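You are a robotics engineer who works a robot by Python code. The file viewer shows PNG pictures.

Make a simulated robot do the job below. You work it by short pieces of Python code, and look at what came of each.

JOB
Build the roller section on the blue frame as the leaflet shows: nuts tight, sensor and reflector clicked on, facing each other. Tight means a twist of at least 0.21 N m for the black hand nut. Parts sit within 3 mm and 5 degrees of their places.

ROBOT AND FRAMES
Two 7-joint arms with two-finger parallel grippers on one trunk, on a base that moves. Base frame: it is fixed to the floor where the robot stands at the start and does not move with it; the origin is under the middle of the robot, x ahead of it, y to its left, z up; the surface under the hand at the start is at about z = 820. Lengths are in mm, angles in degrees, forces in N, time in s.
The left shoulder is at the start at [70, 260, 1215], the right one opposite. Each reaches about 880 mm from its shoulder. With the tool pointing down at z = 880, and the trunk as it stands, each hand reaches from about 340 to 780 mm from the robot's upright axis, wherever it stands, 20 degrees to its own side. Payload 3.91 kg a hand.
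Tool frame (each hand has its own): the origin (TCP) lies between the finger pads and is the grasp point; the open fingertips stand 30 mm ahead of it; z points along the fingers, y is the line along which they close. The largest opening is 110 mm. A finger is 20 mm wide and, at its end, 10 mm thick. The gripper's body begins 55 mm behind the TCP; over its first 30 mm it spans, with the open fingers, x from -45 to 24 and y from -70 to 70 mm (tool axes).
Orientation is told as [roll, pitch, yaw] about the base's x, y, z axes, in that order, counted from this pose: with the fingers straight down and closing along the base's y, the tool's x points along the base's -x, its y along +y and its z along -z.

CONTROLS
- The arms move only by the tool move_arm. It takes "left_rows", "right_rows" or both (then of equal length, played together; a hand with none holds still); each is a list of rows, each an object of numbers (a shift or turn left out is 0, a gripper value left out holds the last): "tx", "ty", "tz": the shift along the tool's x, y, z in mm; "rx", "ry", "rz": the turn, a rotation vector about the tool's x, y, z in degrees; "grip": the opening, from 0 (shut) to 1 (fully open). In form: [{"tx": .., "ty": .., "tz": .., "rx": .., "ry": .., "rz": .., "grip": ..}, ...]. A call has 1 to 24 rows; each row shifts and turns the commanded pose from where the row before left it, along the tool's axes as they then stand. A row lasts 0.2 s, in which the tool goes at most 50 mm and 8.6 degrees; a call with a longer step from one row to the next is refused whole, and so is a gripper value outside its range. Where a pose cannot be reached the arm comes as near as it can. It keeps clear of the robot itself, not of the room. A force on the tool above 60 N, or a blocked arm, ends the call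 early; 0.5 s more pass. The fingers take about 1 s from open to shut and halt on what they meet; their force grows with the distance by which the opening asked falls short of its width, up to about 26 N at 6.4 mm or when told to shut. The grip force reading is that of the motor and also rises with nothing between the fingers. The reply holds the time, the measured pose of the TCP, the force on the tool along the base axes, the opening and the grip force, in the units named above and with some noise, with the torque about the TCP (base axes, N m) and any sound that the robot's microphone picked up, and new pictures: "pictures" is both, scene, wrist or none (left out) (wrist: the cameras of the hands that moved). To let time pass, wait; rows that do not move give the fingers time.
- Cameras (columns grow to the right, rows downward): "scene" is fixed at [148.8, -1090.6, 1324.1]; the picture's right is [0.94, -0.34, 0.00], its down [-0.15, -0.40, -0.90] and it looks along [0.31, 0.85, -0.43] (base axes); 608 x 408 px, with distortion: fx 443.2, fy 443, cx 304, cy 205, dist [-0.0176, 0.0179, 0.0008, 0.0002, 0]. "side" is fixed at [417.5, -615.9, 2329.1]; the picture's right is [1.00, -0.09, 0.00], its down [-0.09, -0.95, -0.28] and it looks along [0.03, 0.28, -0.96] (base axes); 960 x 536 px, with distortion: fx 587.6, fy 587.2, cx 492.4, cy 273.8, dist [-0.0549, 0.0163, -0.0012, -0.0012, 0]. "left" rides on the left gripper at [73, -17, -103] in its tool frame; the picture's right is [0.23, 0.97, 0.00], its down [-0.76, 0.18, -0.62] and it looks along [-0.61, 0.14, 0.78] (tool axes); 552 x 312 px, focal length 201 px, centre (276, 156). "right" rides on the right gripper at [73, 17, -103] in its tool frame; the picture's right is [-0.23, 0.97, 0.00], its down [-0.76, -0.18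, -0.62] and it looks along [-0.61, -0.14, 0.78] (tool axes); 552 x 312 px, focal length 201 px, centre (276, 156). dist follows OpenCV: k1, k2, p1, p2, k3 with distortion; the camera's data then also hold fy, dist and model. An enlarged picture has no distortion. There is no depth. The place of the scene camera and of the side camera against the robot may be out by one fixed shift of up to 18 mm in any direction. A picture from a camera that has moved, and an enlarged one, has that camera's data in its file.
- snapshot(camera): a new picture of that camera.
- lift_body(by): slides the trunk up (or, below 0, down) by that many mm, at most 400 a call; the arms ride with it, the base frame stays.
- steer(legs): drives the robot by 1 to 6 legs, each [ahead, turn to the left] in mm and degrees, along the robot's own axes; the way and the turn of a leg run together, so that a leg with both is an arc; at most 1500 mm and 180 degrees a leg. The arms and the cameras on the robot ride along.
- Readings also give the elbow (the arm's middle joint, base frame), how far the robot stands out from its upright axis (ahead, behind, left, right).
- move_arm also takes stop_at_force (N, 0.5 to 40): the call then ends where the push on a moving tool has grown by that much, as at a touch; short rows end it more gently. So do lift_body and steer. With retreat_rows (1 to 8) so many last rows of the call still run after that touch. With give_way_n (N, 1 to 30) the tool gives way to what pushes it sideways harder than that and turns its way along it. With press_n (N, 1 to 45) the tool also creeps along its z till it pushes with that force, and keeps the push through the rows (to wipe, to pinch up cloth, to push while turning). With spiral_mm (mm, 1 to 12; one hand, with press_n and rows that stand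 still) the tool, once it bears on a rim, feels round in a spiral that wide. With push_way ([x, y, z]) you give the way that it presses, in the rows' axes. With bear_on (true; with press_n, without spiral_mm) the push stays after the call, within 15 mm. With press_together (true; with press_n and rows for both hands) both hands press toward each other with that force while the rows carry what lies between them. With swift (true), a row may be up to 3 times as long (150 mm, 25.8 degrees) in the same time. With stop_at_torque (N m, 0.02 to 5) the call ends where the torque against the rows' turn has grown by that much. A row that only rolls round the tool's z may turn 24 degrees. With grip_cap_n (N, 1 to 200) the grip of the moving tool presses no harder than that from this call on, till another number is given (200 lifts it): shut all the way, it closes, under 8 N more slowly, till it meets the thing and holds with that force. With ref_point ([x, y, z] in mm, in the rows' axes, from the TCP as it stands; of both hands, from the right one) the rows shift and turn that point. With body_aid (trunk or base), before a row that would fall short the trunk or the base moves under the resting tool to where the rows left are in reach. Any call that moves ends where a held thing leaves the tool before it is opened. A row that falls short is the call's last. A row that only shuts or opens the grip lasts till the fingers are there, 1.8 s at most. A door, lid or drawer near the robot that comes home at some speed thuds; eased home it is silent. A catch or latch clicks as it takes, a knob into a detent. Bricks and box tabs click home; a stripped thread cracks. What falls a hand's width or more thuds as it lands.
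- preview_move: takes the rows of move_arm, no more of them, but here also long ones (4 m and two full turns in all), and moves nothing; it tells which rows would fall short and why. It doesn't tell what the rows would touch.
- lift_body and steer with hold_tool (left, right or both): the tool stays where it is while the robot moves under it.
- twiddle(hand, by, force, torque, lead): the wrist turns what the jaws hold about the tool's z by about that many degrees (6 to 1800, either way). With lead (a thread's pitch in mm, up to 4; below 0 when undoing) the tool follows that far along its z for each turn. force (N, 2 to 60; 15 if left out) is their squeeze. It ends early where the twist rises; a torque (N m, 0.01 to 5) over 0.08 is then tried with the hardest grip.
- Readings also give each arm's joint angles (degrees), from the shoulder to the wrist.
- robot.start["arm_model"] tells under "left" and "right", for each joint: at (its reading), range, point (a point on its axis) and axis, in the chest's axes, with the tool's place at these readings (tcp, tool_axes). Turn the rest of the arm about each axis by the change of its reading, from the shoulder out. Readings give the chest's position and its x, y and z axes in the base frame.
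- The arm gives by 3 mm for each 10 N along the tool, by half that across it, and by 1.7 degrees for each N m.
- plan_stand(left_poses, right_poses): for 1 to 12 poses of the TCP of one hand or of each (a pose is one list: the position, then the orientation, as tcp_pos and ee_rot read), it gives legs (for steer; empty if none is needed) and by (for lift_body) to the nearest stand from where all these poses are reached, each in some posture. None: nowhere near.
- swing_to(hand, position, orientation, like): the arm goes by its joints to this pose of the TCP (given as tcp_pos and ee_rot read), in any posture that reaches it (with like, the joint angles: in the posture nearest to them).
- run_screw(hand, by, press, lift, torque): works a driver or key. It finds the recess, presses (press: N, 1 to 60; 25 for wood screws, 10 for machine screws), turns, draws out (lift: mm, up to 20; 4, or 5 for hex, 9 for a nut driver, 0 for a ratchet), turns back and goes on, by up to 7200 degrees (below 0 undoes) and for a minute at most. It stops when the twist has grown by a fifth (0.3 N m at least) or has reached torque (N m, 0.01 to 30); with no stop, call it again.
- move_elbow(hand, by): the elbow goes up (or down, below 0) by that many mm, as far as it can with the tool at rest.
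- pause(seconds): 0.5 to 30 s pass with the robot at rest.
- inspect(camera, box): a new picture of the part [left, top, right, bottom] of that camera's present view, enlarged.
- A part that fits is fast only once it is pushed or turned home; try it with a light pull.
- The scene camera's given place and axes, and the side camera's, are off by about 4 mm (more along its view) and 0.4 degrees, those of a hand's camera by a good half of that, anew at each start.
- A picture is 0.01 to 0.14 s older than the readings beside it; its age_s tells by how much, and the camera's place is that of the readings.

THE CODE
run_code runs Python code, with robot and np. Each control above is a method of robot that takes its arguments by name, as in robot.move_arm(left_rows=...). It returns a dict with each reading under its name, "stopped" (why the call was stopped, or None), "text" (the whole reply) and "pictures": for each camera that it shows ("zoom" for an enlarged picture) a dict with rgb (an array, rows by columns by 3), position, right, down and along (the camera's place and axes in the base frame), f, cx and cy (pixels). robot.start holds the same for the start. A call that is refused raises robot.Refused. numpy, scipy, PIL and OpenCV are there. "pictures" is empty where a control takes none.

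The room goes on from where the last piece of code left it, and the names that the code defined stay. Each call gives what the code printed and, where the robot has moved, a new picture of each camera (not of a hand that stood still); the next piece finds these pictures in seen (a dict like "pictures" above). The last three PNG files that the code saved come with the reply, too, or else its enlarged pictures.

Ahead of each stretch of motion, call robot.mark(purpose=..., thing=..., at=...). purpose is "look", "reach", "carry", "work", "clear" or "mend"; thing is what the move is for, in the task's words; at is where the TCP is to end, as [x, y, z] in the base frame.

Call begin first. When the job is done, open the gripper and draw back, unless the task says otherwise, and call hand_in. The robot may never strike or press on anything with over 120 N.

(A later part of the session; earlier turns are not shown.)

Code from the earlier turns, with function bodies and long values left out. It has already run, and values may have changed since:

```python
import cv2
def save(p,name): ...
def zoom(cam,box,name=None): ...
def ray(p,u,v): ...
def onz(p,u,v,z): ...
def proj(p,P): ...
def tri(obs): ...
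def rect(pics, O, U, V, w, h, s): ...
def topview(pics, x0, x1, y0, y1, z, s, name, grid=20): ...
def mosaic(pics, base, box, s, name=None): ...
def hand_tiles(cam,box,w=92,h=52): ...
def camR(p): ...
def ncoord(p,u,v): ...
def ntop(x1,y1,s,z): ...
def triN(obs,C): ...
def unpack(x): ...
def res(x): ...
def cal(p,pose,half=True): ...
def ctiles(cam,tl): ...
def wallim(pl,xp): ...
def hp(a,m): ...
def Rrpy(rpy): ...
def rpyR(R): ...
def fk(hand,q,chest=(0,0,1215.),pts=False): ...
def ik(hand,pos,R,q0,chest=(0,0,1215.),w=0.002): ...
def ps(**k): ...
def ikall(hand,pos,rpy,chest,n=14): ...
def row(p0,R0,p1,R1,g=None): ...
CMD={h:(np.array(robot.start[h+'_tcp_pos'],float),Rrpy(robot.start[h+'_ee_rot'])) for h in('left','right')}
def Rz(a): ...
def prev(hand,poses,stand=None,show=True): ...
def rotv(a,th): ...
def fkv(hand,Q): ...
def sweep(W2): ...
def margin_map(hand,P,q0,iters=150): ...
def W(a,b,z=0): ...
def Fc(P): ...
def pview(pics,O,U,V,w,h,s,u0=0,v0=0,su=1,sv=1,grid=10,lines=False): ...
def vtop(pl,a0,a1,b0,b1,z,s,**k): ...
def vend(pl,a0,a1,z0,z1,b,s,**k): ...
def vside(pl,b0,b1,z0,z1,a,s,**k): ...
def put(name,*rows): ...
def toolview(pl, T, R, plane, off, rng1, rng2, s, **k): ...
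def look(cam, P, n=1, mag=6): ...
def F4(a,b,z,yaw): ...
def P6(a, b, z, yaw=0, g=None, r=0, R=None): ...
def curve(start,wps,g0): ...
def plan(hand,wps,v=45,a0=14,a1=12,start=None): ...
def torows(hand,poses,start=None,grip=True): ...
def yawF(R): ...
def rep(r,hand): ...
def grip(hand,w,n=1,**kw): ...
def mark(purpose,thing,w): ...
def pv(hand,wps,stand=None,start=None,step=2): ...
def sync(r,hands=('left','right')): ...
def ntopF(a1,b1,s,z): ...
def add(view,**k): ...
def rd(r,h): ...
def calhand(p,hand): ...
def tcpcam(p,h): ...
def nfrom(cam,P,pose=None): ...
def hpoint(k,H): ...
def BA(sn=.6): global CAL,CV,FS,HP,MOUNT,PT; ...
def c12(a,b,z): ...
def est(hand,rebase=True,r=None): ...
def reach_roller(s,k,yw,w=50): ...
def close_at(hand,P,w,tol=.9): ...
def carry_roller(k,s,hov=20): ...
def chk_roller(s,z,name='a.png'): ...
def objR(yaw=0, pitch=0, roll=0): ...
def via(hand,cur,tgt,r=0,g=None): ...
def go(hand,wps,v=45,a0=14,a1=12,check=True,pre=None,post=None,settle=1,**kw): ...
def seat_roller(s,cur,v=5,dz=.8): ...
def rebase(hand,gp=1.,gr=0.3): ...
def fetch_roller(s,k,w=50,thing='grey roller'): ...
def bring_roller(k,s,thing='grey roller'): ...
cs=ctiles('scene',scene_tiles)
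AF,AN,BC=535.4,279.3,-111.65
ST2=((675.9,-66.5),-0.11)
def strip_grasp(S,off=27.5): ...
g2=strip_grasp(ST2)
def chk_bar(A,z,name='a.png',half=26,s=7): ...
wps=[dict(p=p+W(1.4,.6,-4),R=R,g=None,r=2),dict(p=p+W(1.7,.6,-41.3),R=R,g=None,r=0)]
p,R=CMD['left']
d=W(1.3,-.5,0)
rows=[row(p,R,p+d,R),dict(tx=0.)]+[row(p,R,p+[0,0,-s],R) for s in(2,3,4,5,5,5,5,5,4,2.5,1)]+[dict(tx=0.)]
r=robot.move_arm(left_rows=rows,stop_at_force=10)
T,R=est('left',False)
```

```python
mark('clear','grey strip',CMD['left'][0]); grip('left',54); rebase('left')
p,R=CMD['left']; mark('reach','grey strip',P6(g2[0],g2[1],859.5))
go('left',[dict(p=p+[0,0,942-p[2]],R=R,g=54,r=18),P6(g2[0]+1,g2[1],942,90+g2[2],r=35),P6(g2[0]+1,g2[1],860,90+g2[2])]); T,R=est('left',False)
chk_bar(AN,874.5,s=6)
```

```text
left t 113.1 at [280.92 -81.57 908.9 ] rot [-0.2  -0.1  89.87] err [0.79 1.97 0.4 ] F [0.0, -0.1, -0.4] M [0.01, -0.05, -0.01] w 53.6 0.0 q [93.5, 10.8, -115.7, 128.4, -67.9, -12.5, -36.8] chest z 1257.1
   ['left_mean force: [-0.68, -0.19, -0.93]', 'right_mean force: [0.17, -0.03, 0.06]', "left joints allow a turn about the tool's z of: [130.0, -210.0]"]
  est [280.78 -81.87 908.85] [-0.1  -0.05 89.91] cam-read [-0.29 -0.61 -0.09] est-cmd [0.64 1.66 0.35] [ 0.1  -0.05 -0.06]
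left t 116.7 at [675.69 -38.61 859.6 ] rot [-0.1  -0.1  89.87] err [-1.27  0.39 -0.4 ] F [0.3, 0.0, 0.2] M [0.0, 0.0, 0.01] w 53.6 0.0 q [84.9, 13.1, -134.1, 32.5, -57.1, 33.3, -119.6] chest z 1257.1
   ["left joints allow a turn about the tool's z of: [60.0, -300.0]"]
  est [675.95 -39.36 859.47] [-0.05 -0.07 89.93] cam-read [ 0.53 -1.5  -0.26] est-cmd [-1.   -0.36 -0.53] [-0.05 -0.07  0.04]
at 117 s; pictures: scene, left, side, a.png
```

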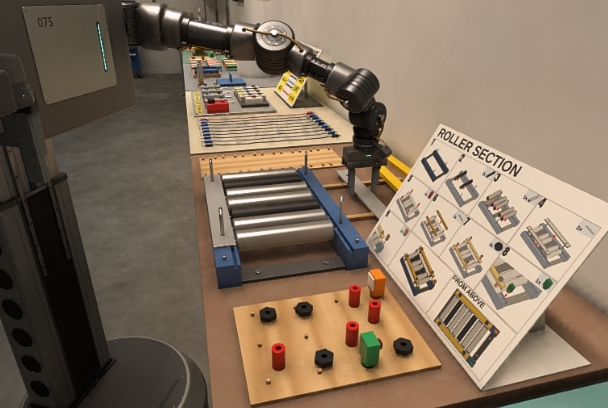

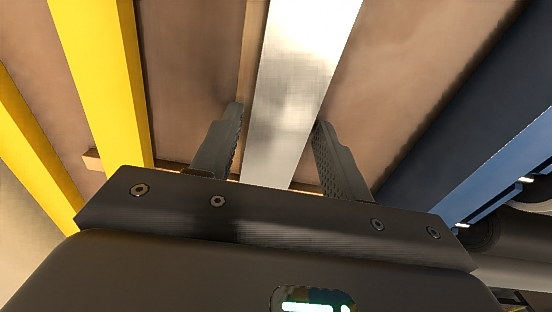

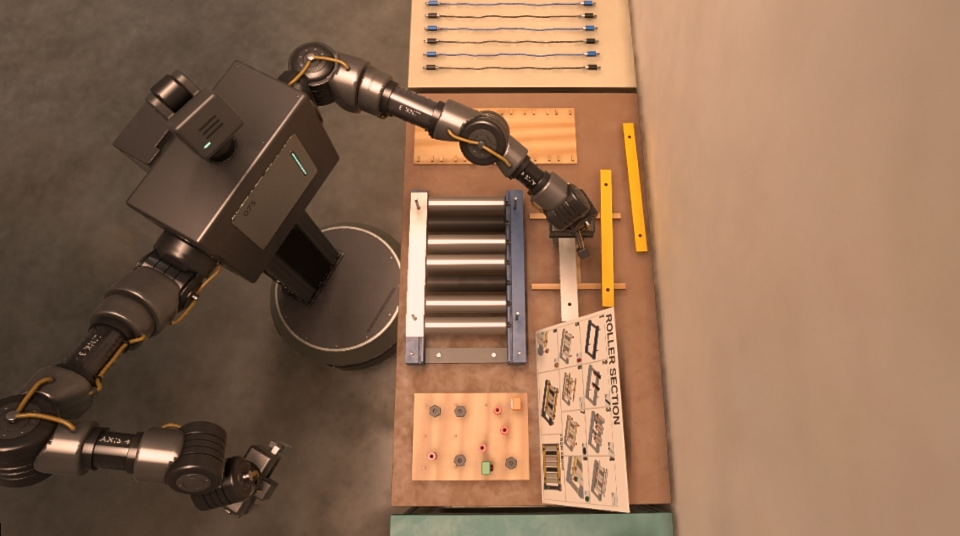

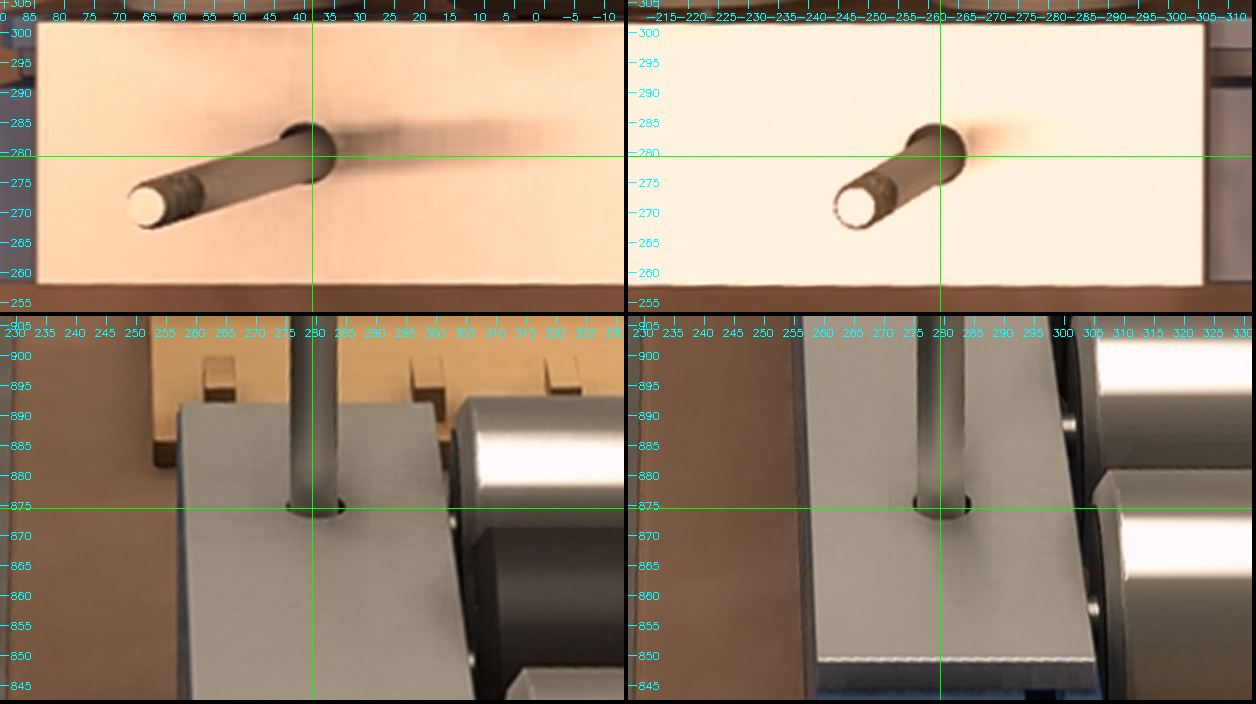

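```python
r=grip('left',0); rebase('left'); T=Fc(CMD['left'][0]); DZ=T[2]-837
cur=((T[0]-.05,ST2[0][1],837.),objR(yawF(CMD['left'][1])[2]-90))
mark('carry','grey strip',P6(AF,-84,908))
wps=[via('left',cur,((cur[0][0],cur[0][1],985),cur[1]),r=60),via('left',cur,((AF-.6,BC,985),objR()),r=18),via('left',cur,((AF-.6,BC,947.5),objR()))]
r=go('left',wps,a1=9); T,R=est('left',False); print(T[2]-DZ)
chk_bar(AF,T[2]-DZ)
```

```text
left t 117.7 at [675.7  -38.81 859.4 ] rot [-0.1  -0.1  89.87] err [-1.25  0.19 -0.6 ] F [0.9, -0.4, 0.3] M [-0.1, -0.04, 0.03] w 43.5 26.2 q [84.8, 12.8, -134.4, 32.1, -57.0, 33.7, -119.6] chest z 1257.1
   ['left_mean force: [-0.06, 0.22, 0.2]', 'right_mean force: [0.01, 0.11, -0.05]', "left joints allow a turn about the tool's z of: [60.0, -300.0]"]
  est [675.99 -39.53 859.24] [-0.03 -0.08 89.92] cam-read [ 0.57 -1.45 -0.32] est-cmd [-0.96 -0.53 -0.76] [-0.03 -0.08  0.03]
left t 120.3 at [535.92 -85.49 970.7 ] rot [ 0.1  -0.2  89.97] err [ 1.12 -0.81  0.96] F [0.2, 0.4, -2.3] M [0.07, 0.0, -0.01] w 43.5 25.7 q [102.0, 24.2, -118.2, 86.9, -67.4, 12.3, -88.8] chest z 1256.8
   ["left joints allow a turn about the tool's z of: [90.0, -260.0]"]
  est [535.62 -85.69 970.79] [ 0.12 -0.11 90.01] cam-read [-0.61 -0.4   0.17] est-cmd [ 0.81 -1.01  1.05] [ 0.13 -0.09  0.01]
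948.5473044376213
at 120 s; pictures: scene, left, side, a.png
```

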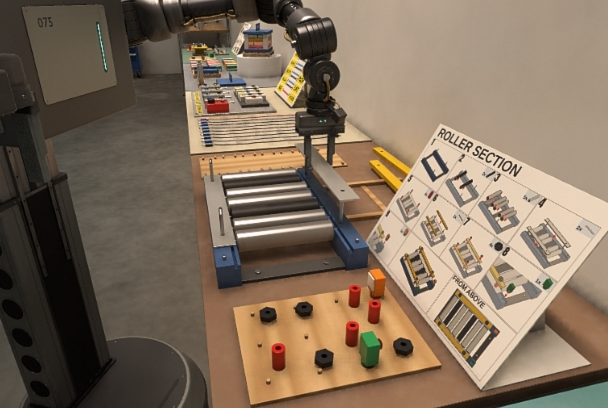

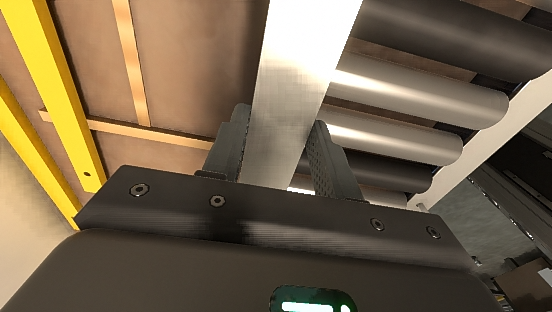

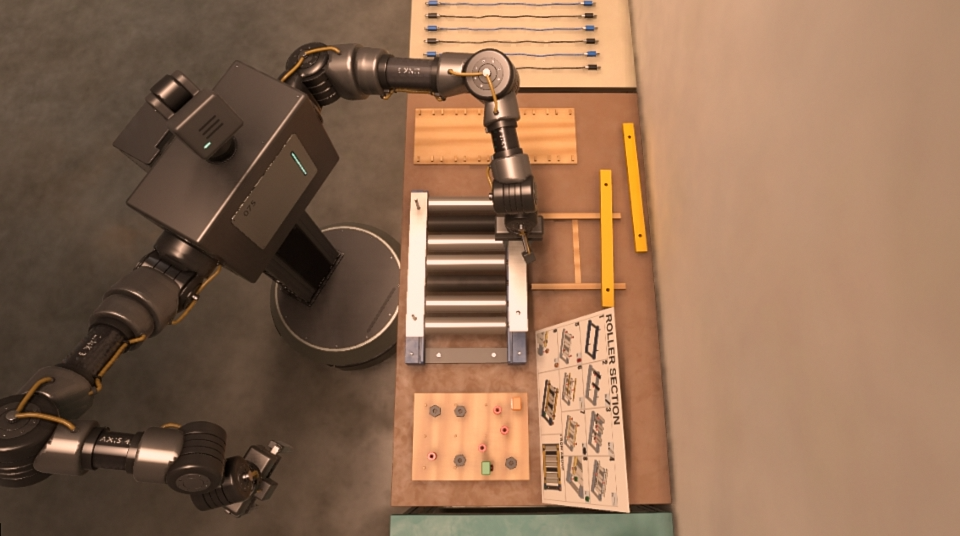

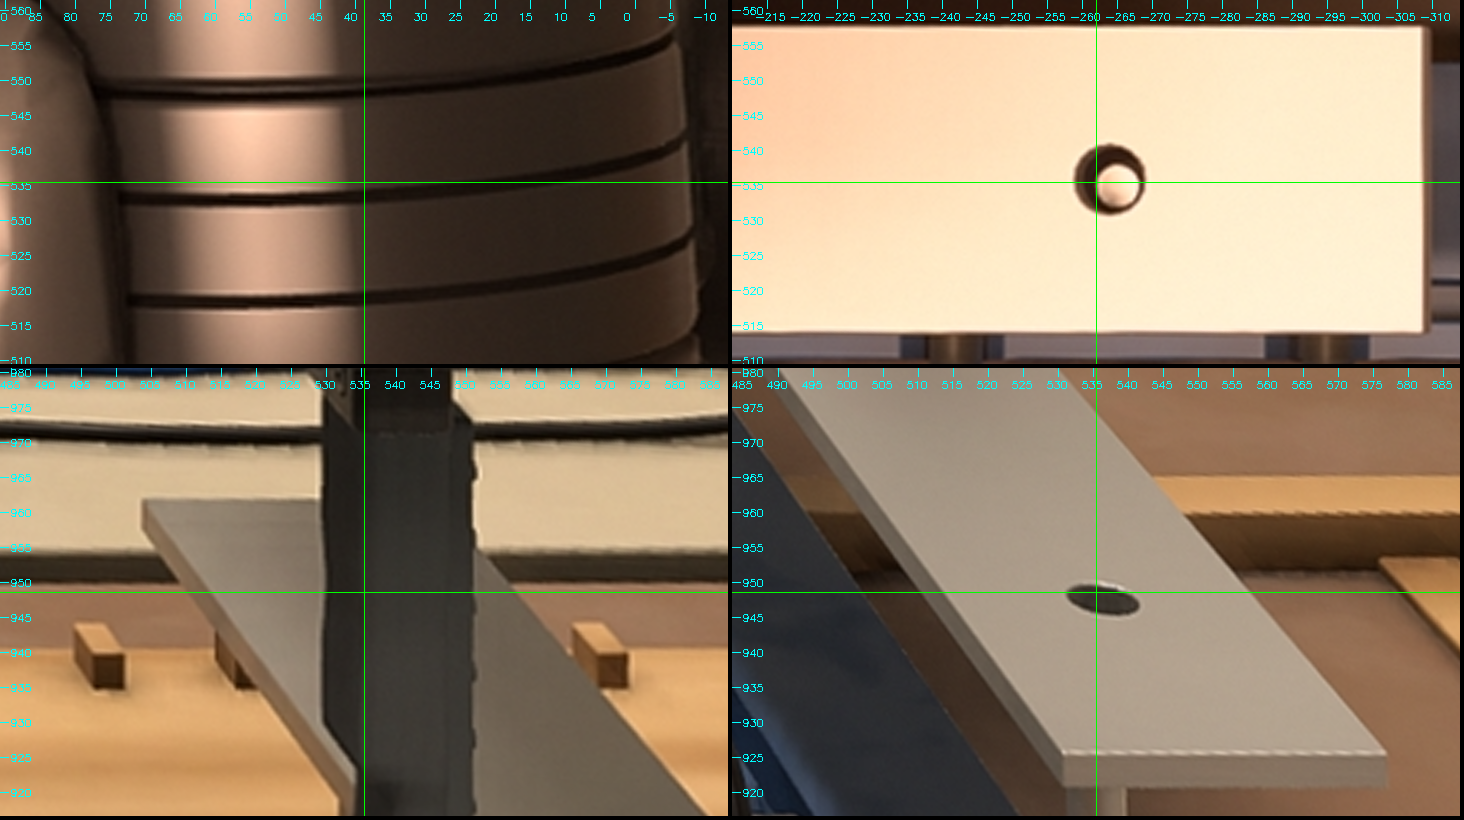

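```python
cur=((535.9,BC-1.7,948.3),objR(0,0,0))
wps=[via('left',cur,((AF,BC,943.5),objR()),r=2),via('left',cur,((AF,BC,878+30-DZ),objR()))]
r=go('left',wps,v=5,a0=3,a1=5,stop_at_force=10); T,R=est('left',False)
chk_bar(AF,T[2]-DZ)
```

```text
left t 122.3 at [534.46 -83.71 950.4 ] rot [ 0.1  -0.1  89.97] err [ 0.16 -0.73 43.2 ] F [1.2, -0.3, -2.4] M [0.08, 0.04, 0.03] w 43.5 25.6 q [100.0, 24.4, -118.5, 86.6, -66.2, 10.6, -88.9] chest z 1256.6
STOPPED stopped in row 7 (left hand): the force on the tool changed by as much as was asked; the commanded pose now lies on the row's line, as far along as the tool got
   ["left joints allow a turn about the tool's z of: [90.0, -260.0]", "stopped in row 7 (left hand): the force on the tool changed by as much as was asked; the commanded pose now lies on the row's line, as far along as the tool got"]
  est [534.89 -83.98 950.92] [ 0.16 -0.04 90.03] cam-read [ 0.85 -0.53  1.05] est-cmd [ 0.43 -0.27  0.52] [0.06 0.06 0.06]
at 122 s; pictures: scene, left, side, a.png
```

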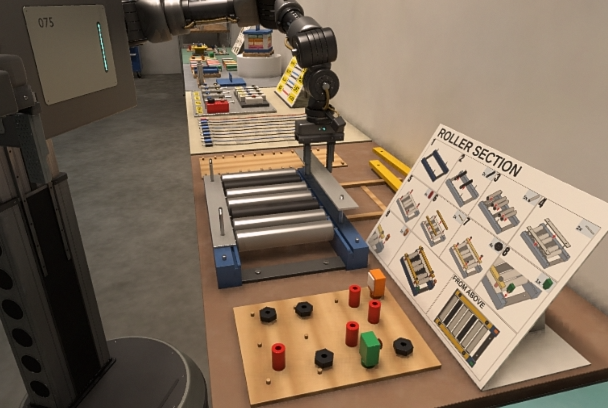

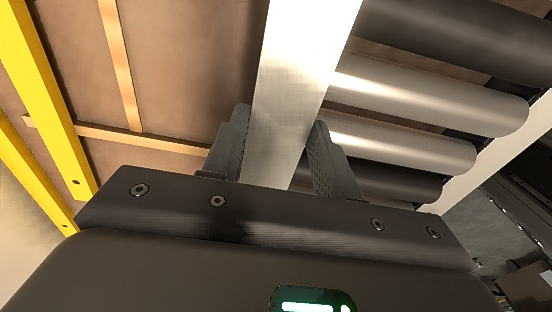

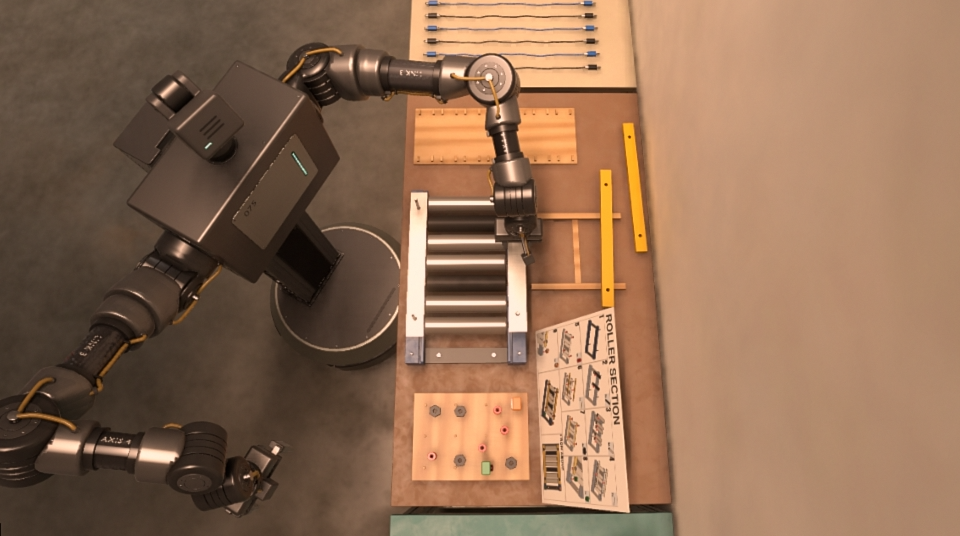

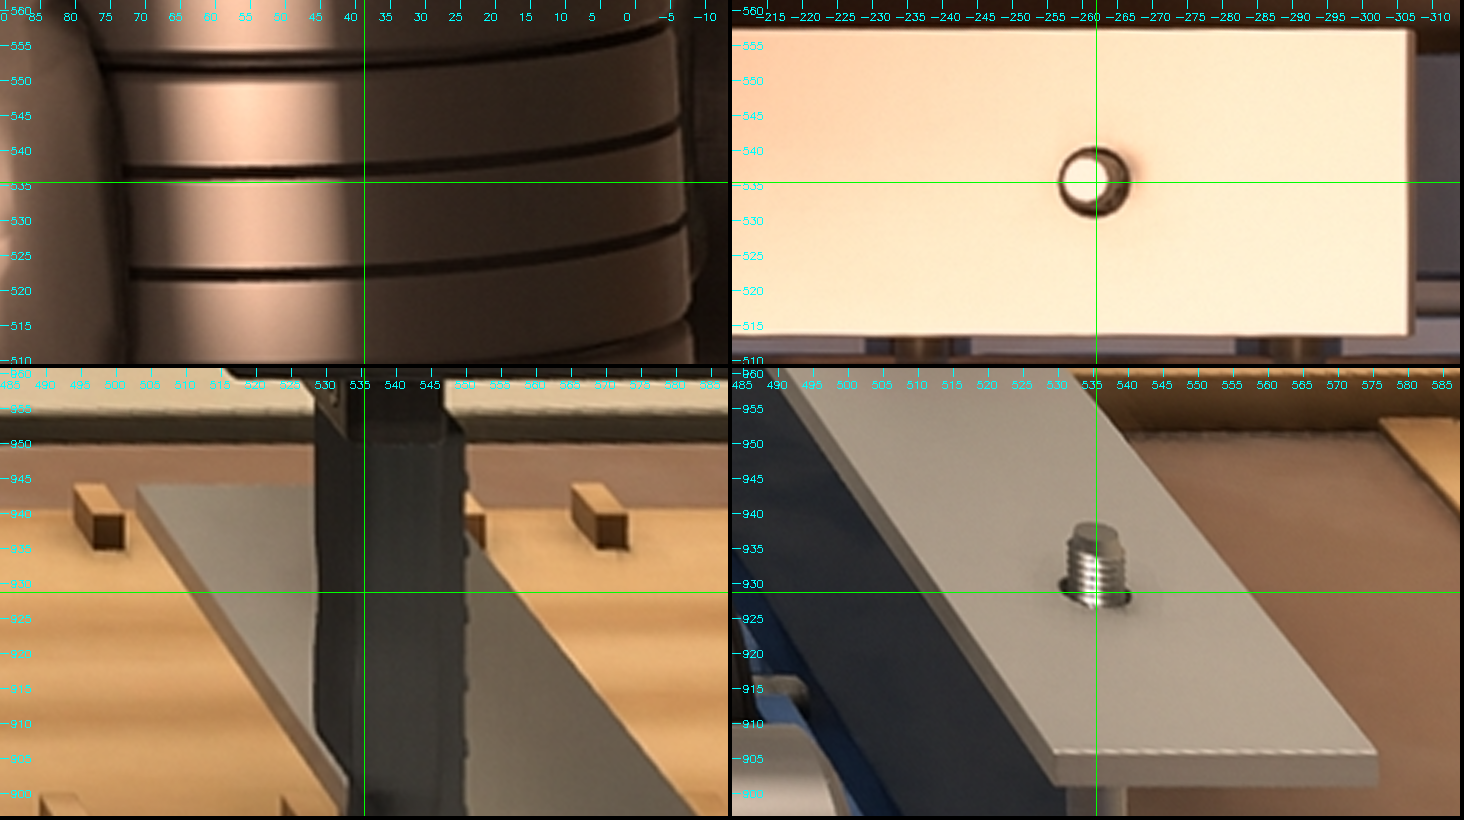

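```python
T,R=est('left'); p,R=CMD['left']; mark('carry','grey strip',P6(AF,-84,908))
tot=p[2]-908.3; st=np.array([1,1.5,2,3,4,5,5,5,5,5,3.5,2,.6]); st*=tot/st.sum()
rows=[row(p,R,p+W(0,-.2 if i<2 else 0,-s),R) for i,s in enumerate(st)]+[dict(tx=0.)]
r=robot.move_arm(left_rows=rows,stop_at_force=10); CMD['left']=(p+W(0,-.4,-tot),R); rep(r,'left')
if r['stopped']: CMD['left']=rd(r,'left')
T,R=est('left',False); chk_bar(AF,T[2]-DZ)
```

```text
est [534.89 -83.98 950.92] [ 0.16 -0.04 90.03] cam-read [ 0.85 -0.53  1.05] est-cmd [ 0.43 -0.27  0.52] [0.06 0.06 0.06]
left t 124.3 at [534.77 -83.79 939.2 ] rot [ 0.2   0.1  89.97] err [-0.12  0.59 30.9 ] F [0.2, -2.7, -3.1] M [-0.03, -0.01, -0.04] w 43.5 26.1 q [98.6, 24.2, -118.7, 85.8, -65.4, 9.8, -89.4] chest z 1256.7
STOPPED stopped in row 7 (left hand): the force on the tool changed by as much as was asked; the commanded pose now lies on the row's line, as far along as the tool got
   ["left joints allow a turn about the tool's z of: [90.0, -260.0]", "stopped in row 7 (left hand): the force on the tool changed by as much as was asked; the commanded pose now lies on the row's line, as far along as the tool got"]
  est [534.87 -84.11 939.3 ] [ 0.22  0.08 89.98] cam-read [ 0.21 -0.64  0.21] est-cmd [ 0.1  -0.32  0.1 ] [ 0.02 -0.02  0.01]
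at 124 s; pictures: scene, left, side, a.png
```

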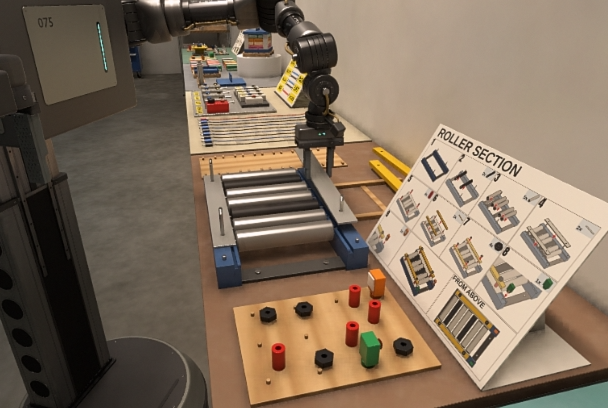

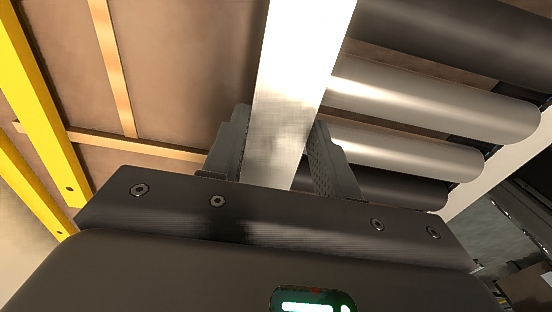

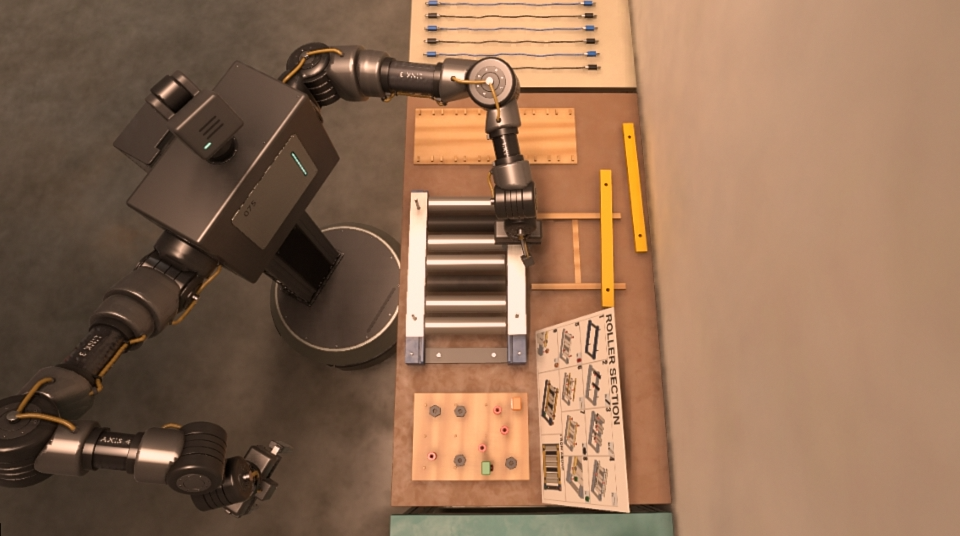

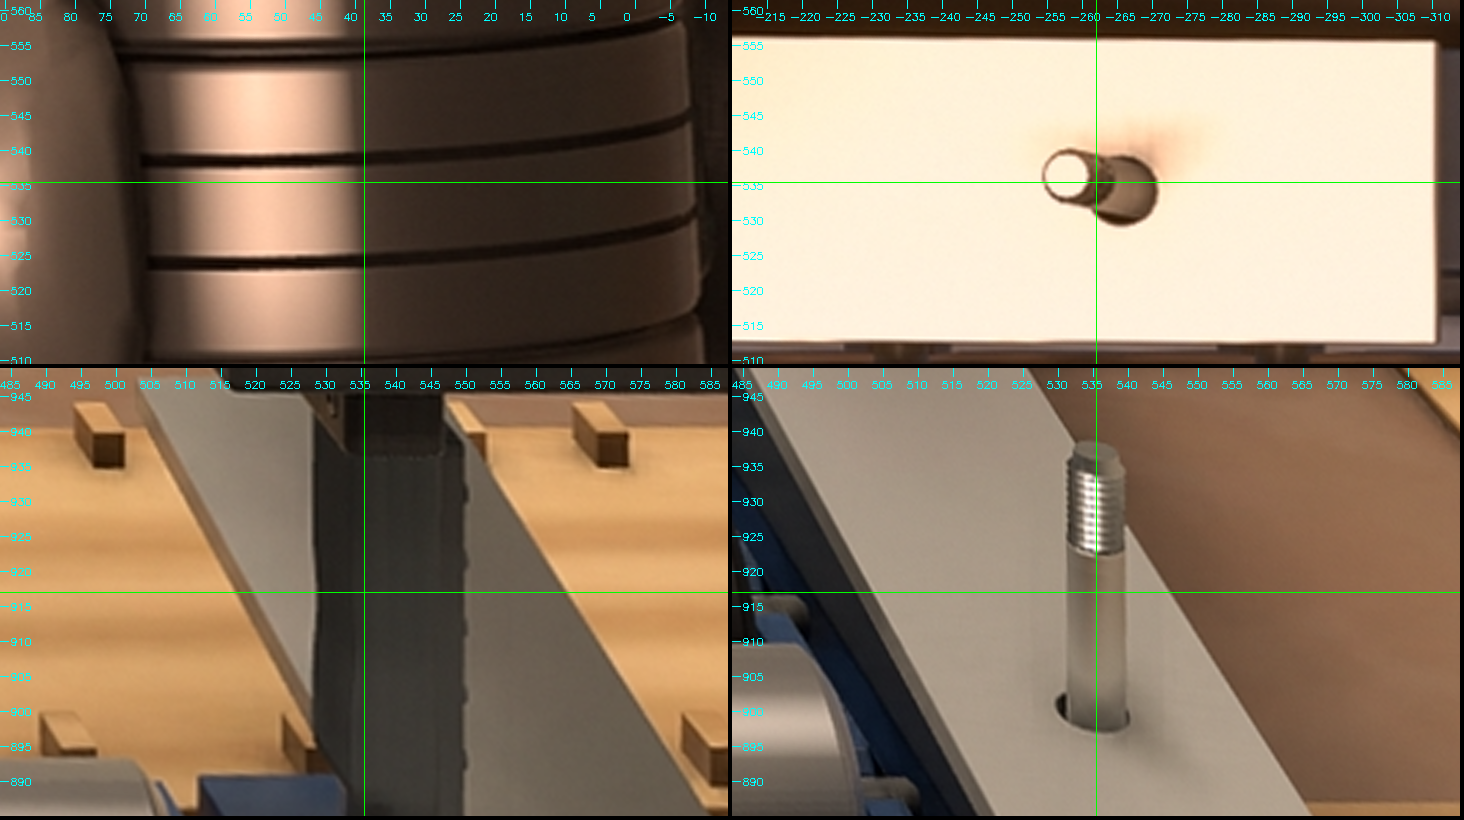

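```python
ps_=look('scene',[W(AF,60,930),W(AF,-262,905),W(AF,-100,920)],n=2); pl=look('side',[W(AF,-230,905)],n=2)
put('a.png',[vend(ps_,490,560,905,950,83.5,10,grid=5),vend(ps_,500,570,875,920,-307,10,grid=5)],vtop(pl,505,565,-315,-120,900,7,grid=5))
old=look('scene',W(AF,38.8,930))
put('b.png',vend(cs,520,550,865,945,38.8,10,grid=5,lines=True),)
```

```text
at 124 s; pictures: a.png, b.png
```

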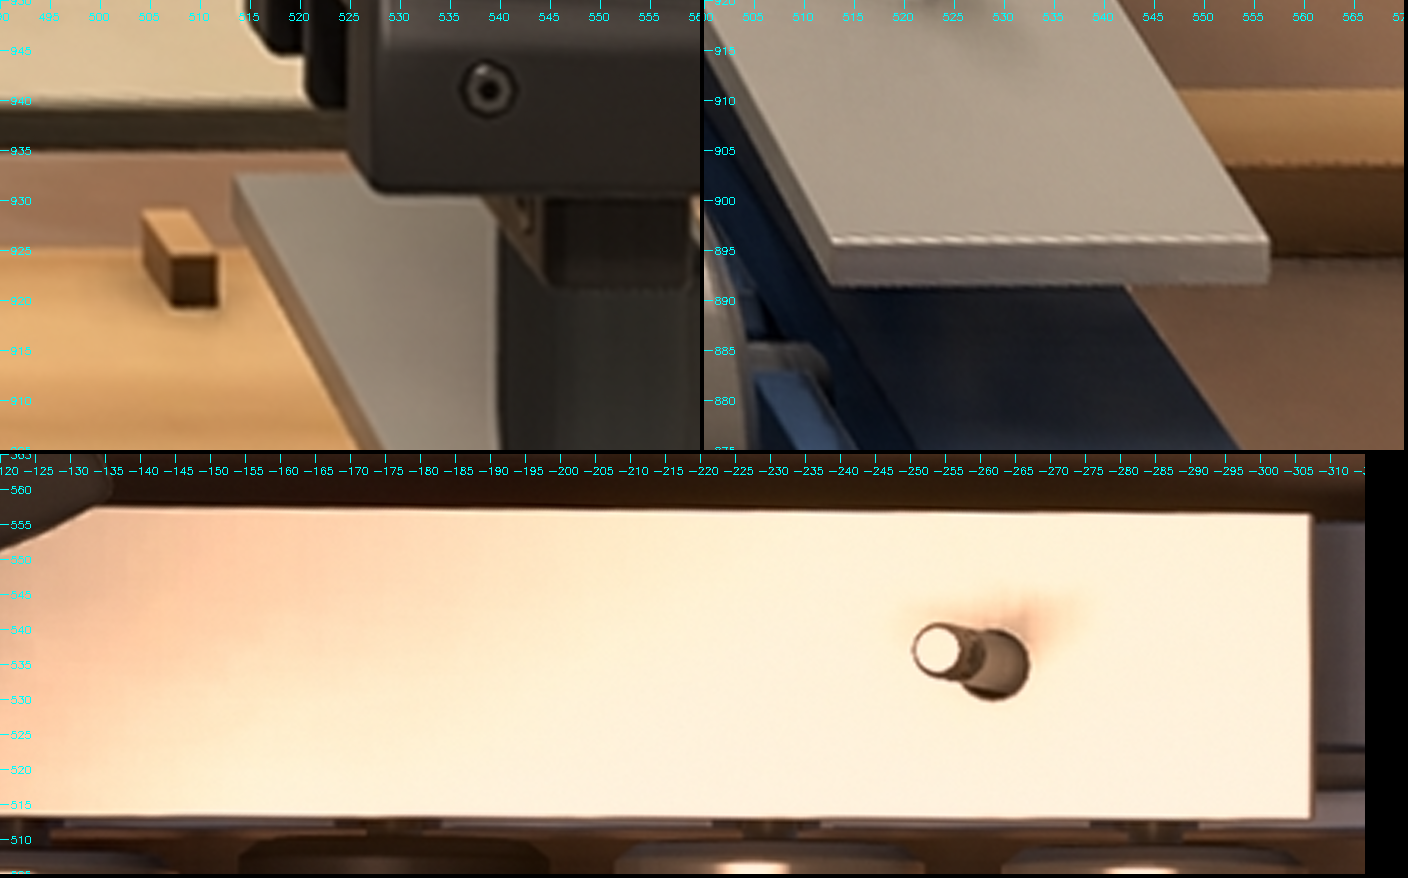

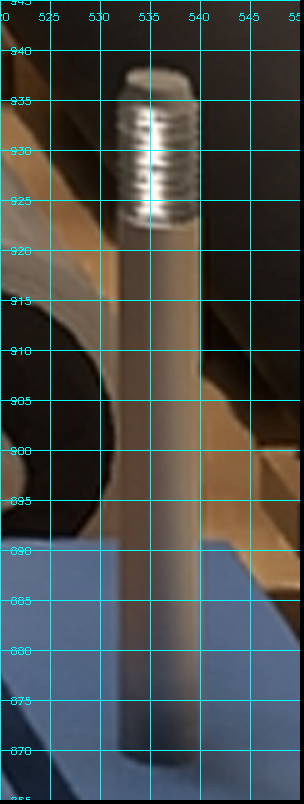

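```python
mark('mend','grey strip',CMD['left'][0]+[0,0,12])
cur=((534.95,-111.95,914.45),objR(0,0,5.4))
tg=((535.9,-111.7,926.4),objR(-.05,0,1.3))
r=go('left',[via('left',cur,tg)],v=8,a0=6,a1=6); T,R=est('left',False)
def chk_ends(A,zl,zr,name='a.png'):
    ps_=look('scene',[W(A,60,zl),W(A,-280,zr)],n=2); pl=look('side',[W(A,-262,zr)],n=2)
    im=vtop(pl,A-28,A+28,-315,-215,zr,9,grid=5); cv2.line(im,(int(47.2*9),0),(int(47.2*9),999),(0,255,0),1); cv2.line(im,(0,28*9),(999,28*9),(0,255,0),1)
    put(name,[vend(ps_,A-35,A+25,zl-20,zl+20,84,10,grid=5),vend(ps_,A-35,A+35,zr-20,zr+20,-307.2,10,grid=5)],im)
chk_ends(AF,930,923)
```

```text
left t 125.3 at [536.01 -81.87 947.7 ] rot [ 0.1   4.1  90.07] err [ 0.26 -0.03 -1.37] F [-0.6, -2.2, -3.1] M [0.18, -0.01, 0.02] w 43.5 25.8 q [99.2, 27.9, -117.1, 89.2, -63.1, 8.4, -89.4] chest z 1255.8
   ["left joints allow a turn about the tool's z of: [90.0, -270.0]"]
  est [535.8  -82.1  948.14] [ 0.09  4.1  90.05] cam-read [-0.43 -0.45  0.87] est-cmd [ 0.05 -0.26 -0.94] [-0.11 -0.1   0.13]
at 125 s; pictures: scene, left, side, a.png
```

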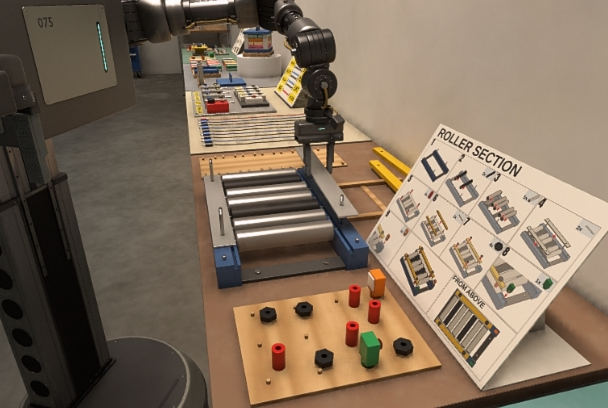

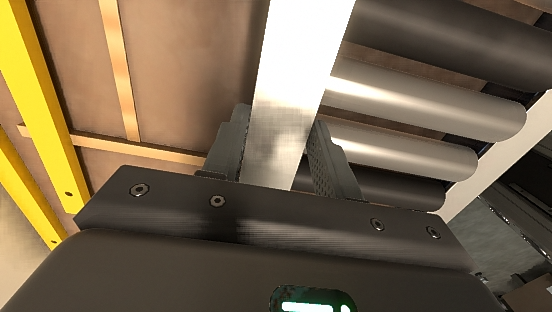

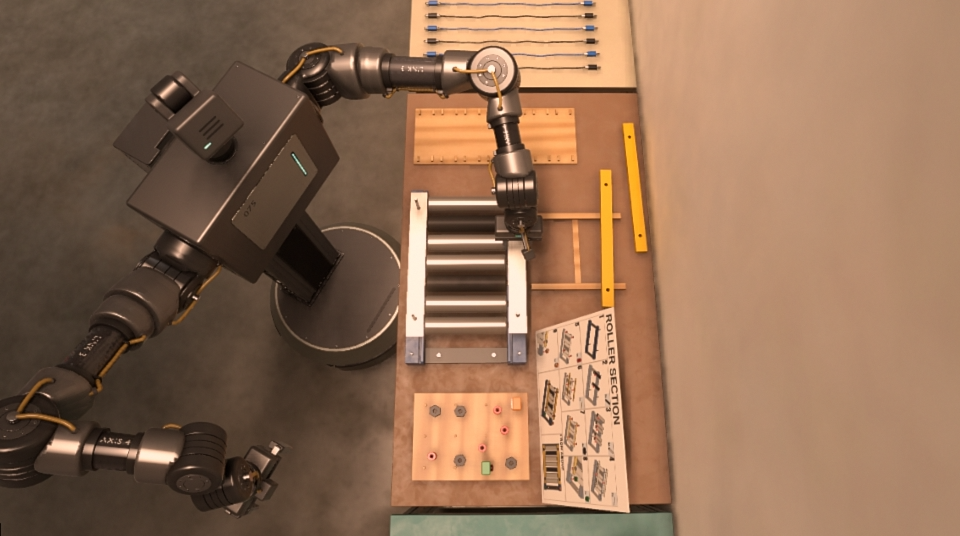

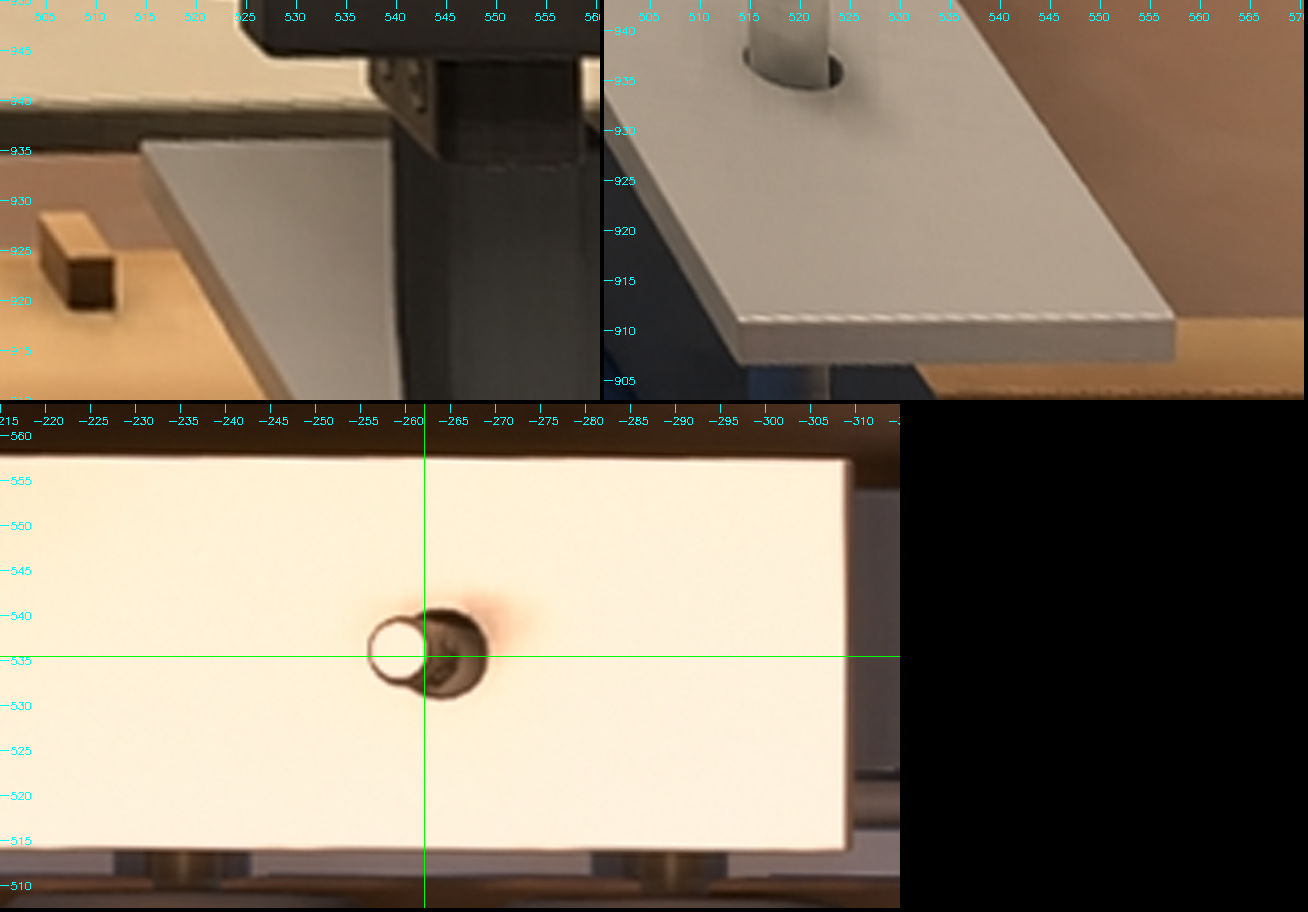

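```python
cur=((536.1,-262.0,914.0),objR(0,0,3.65))
wps=[via('left',cur,((536.1,-262.4,914.0),objR(0,0,3.2)),r=1),via('left',cur,((535.8,-262.6,913),objR(0,0,0)))]
r=go('left',wps,v=3,a0=2,a1=3,stop_at_force=6,stop_at_torque=.22); T,R=est('left',False)
chk_ends(AF,918,913)
```

```text
left t 127.3 at [535.87 -79.17 936.  ] rot [ 0.2   8.   89.97] err [ 0.43  1.4  -0.53] F [-0.4, -0.9, -3.2] M [0.12, -0.01, 0.01] w 43.5 26.0 q [97.3, 30.7, -116.3, 90.6, -59.4, 6.4, -90.5] chest z 1255.3
   ["left joints allow a turn about the tool's z of: [90.0, -270.0]"]
  est [535.95 -80.01 936.3 ] [ 0.23  7.96 90.  ] cam-read [ 0.16 -1.67  0.61] est-cmd [ 0.51  0.56 -0.23] [0.03 0.11 0.08]
at 127 s; pictures: scene, left, side, a.png
```

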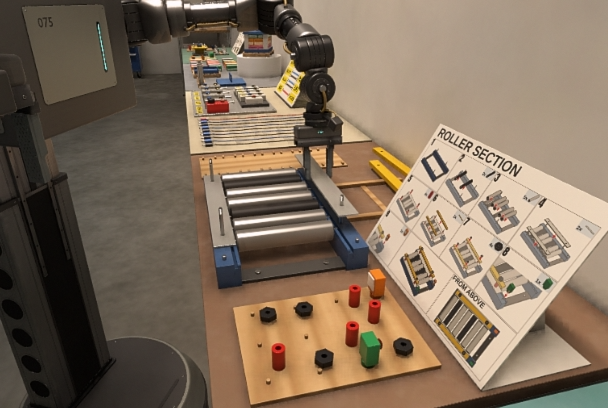

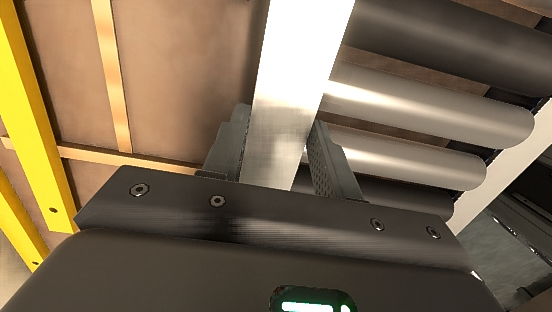

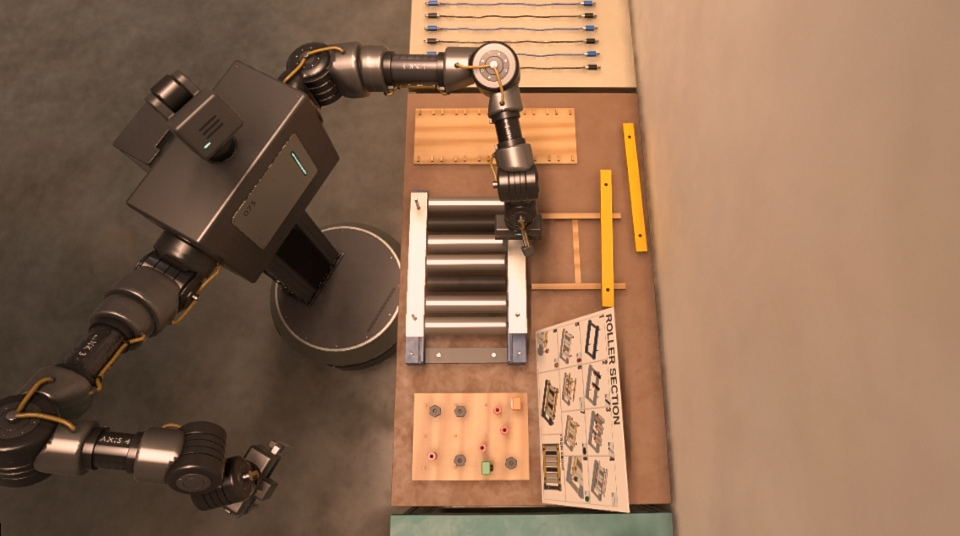

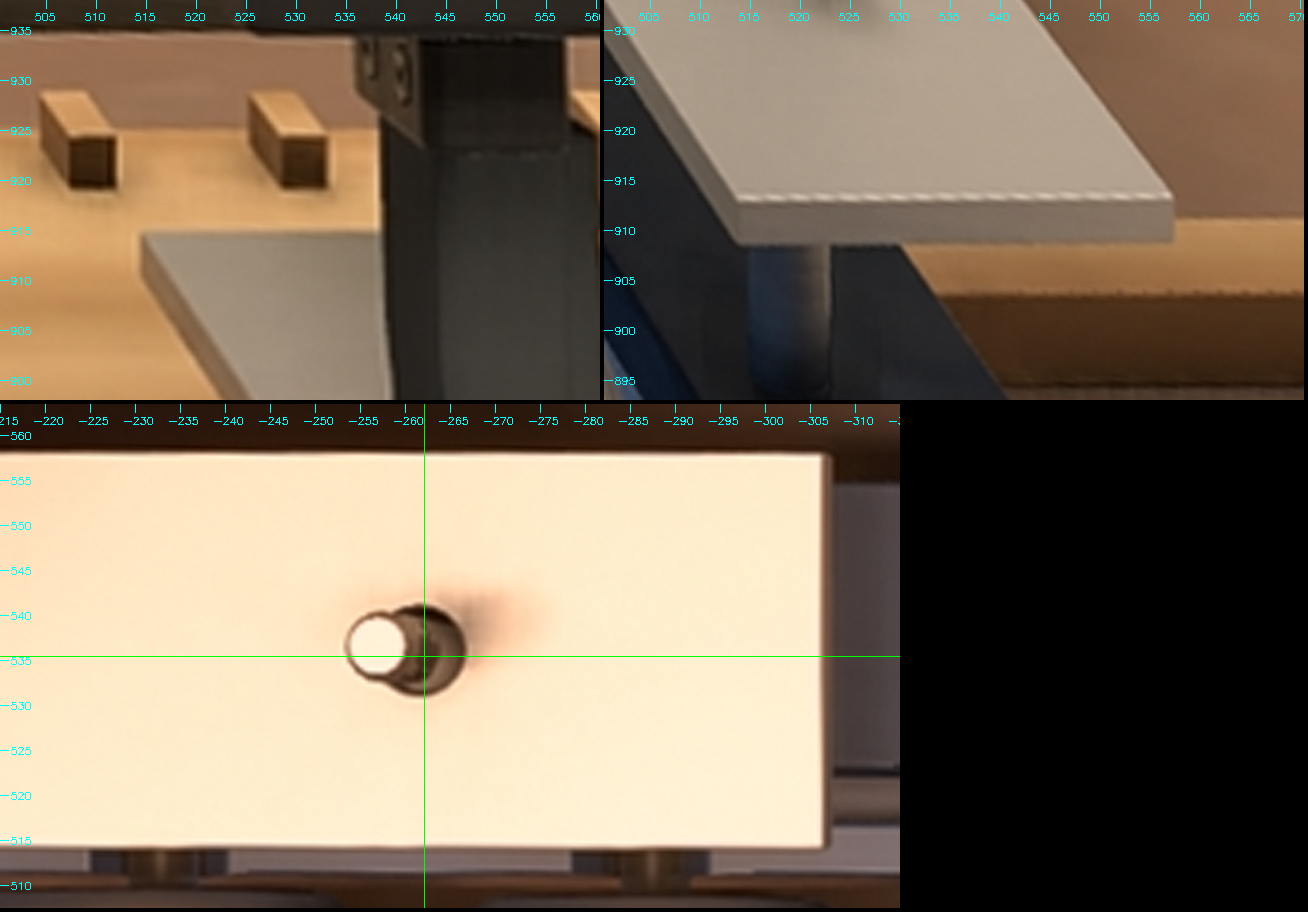

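```python
mark('carry','grey strip',P6(AF,-80,909))
cur=((536.1,-111.1,913.8),objR(0,0,.22))
r=go('left',[via('left',cur,((535.7,-111.6,910),objR()),r=2),via('left',cur,((535.7,-111.6,886.5),objR()))],v=5,a0=3,a1=5,stop_at_force=6); T,R=est('left',False)
chk_ends(AF,887,887)
```

```text
left t 129.3 at [535.18 -79.23 908.8 ] rot [ 0.2   8.1  89.97] err [ 0.13  1.75 -0.32] F [0.9, -0.5, -2.0] M [0.03, 0.0, 0.04] w 43.5 26.4 q [94.3, 30.2, -116.9, 88.9, -57.3, 4.6, -91.7] chest z 1255.3
   ["left joints allow a turn about the tool's z of: [90.0, -270.0]"]
  est [535.36 -79.96 908.92] [ 0.22  8.09 89.98] cam-read [ 0.37 -1.46  0.24] est-cmd [ 0.32  1.02 -0.2 ] [0.03 0.02 0.06]
at 129 s; pictures: scene, left, side, a.png
```

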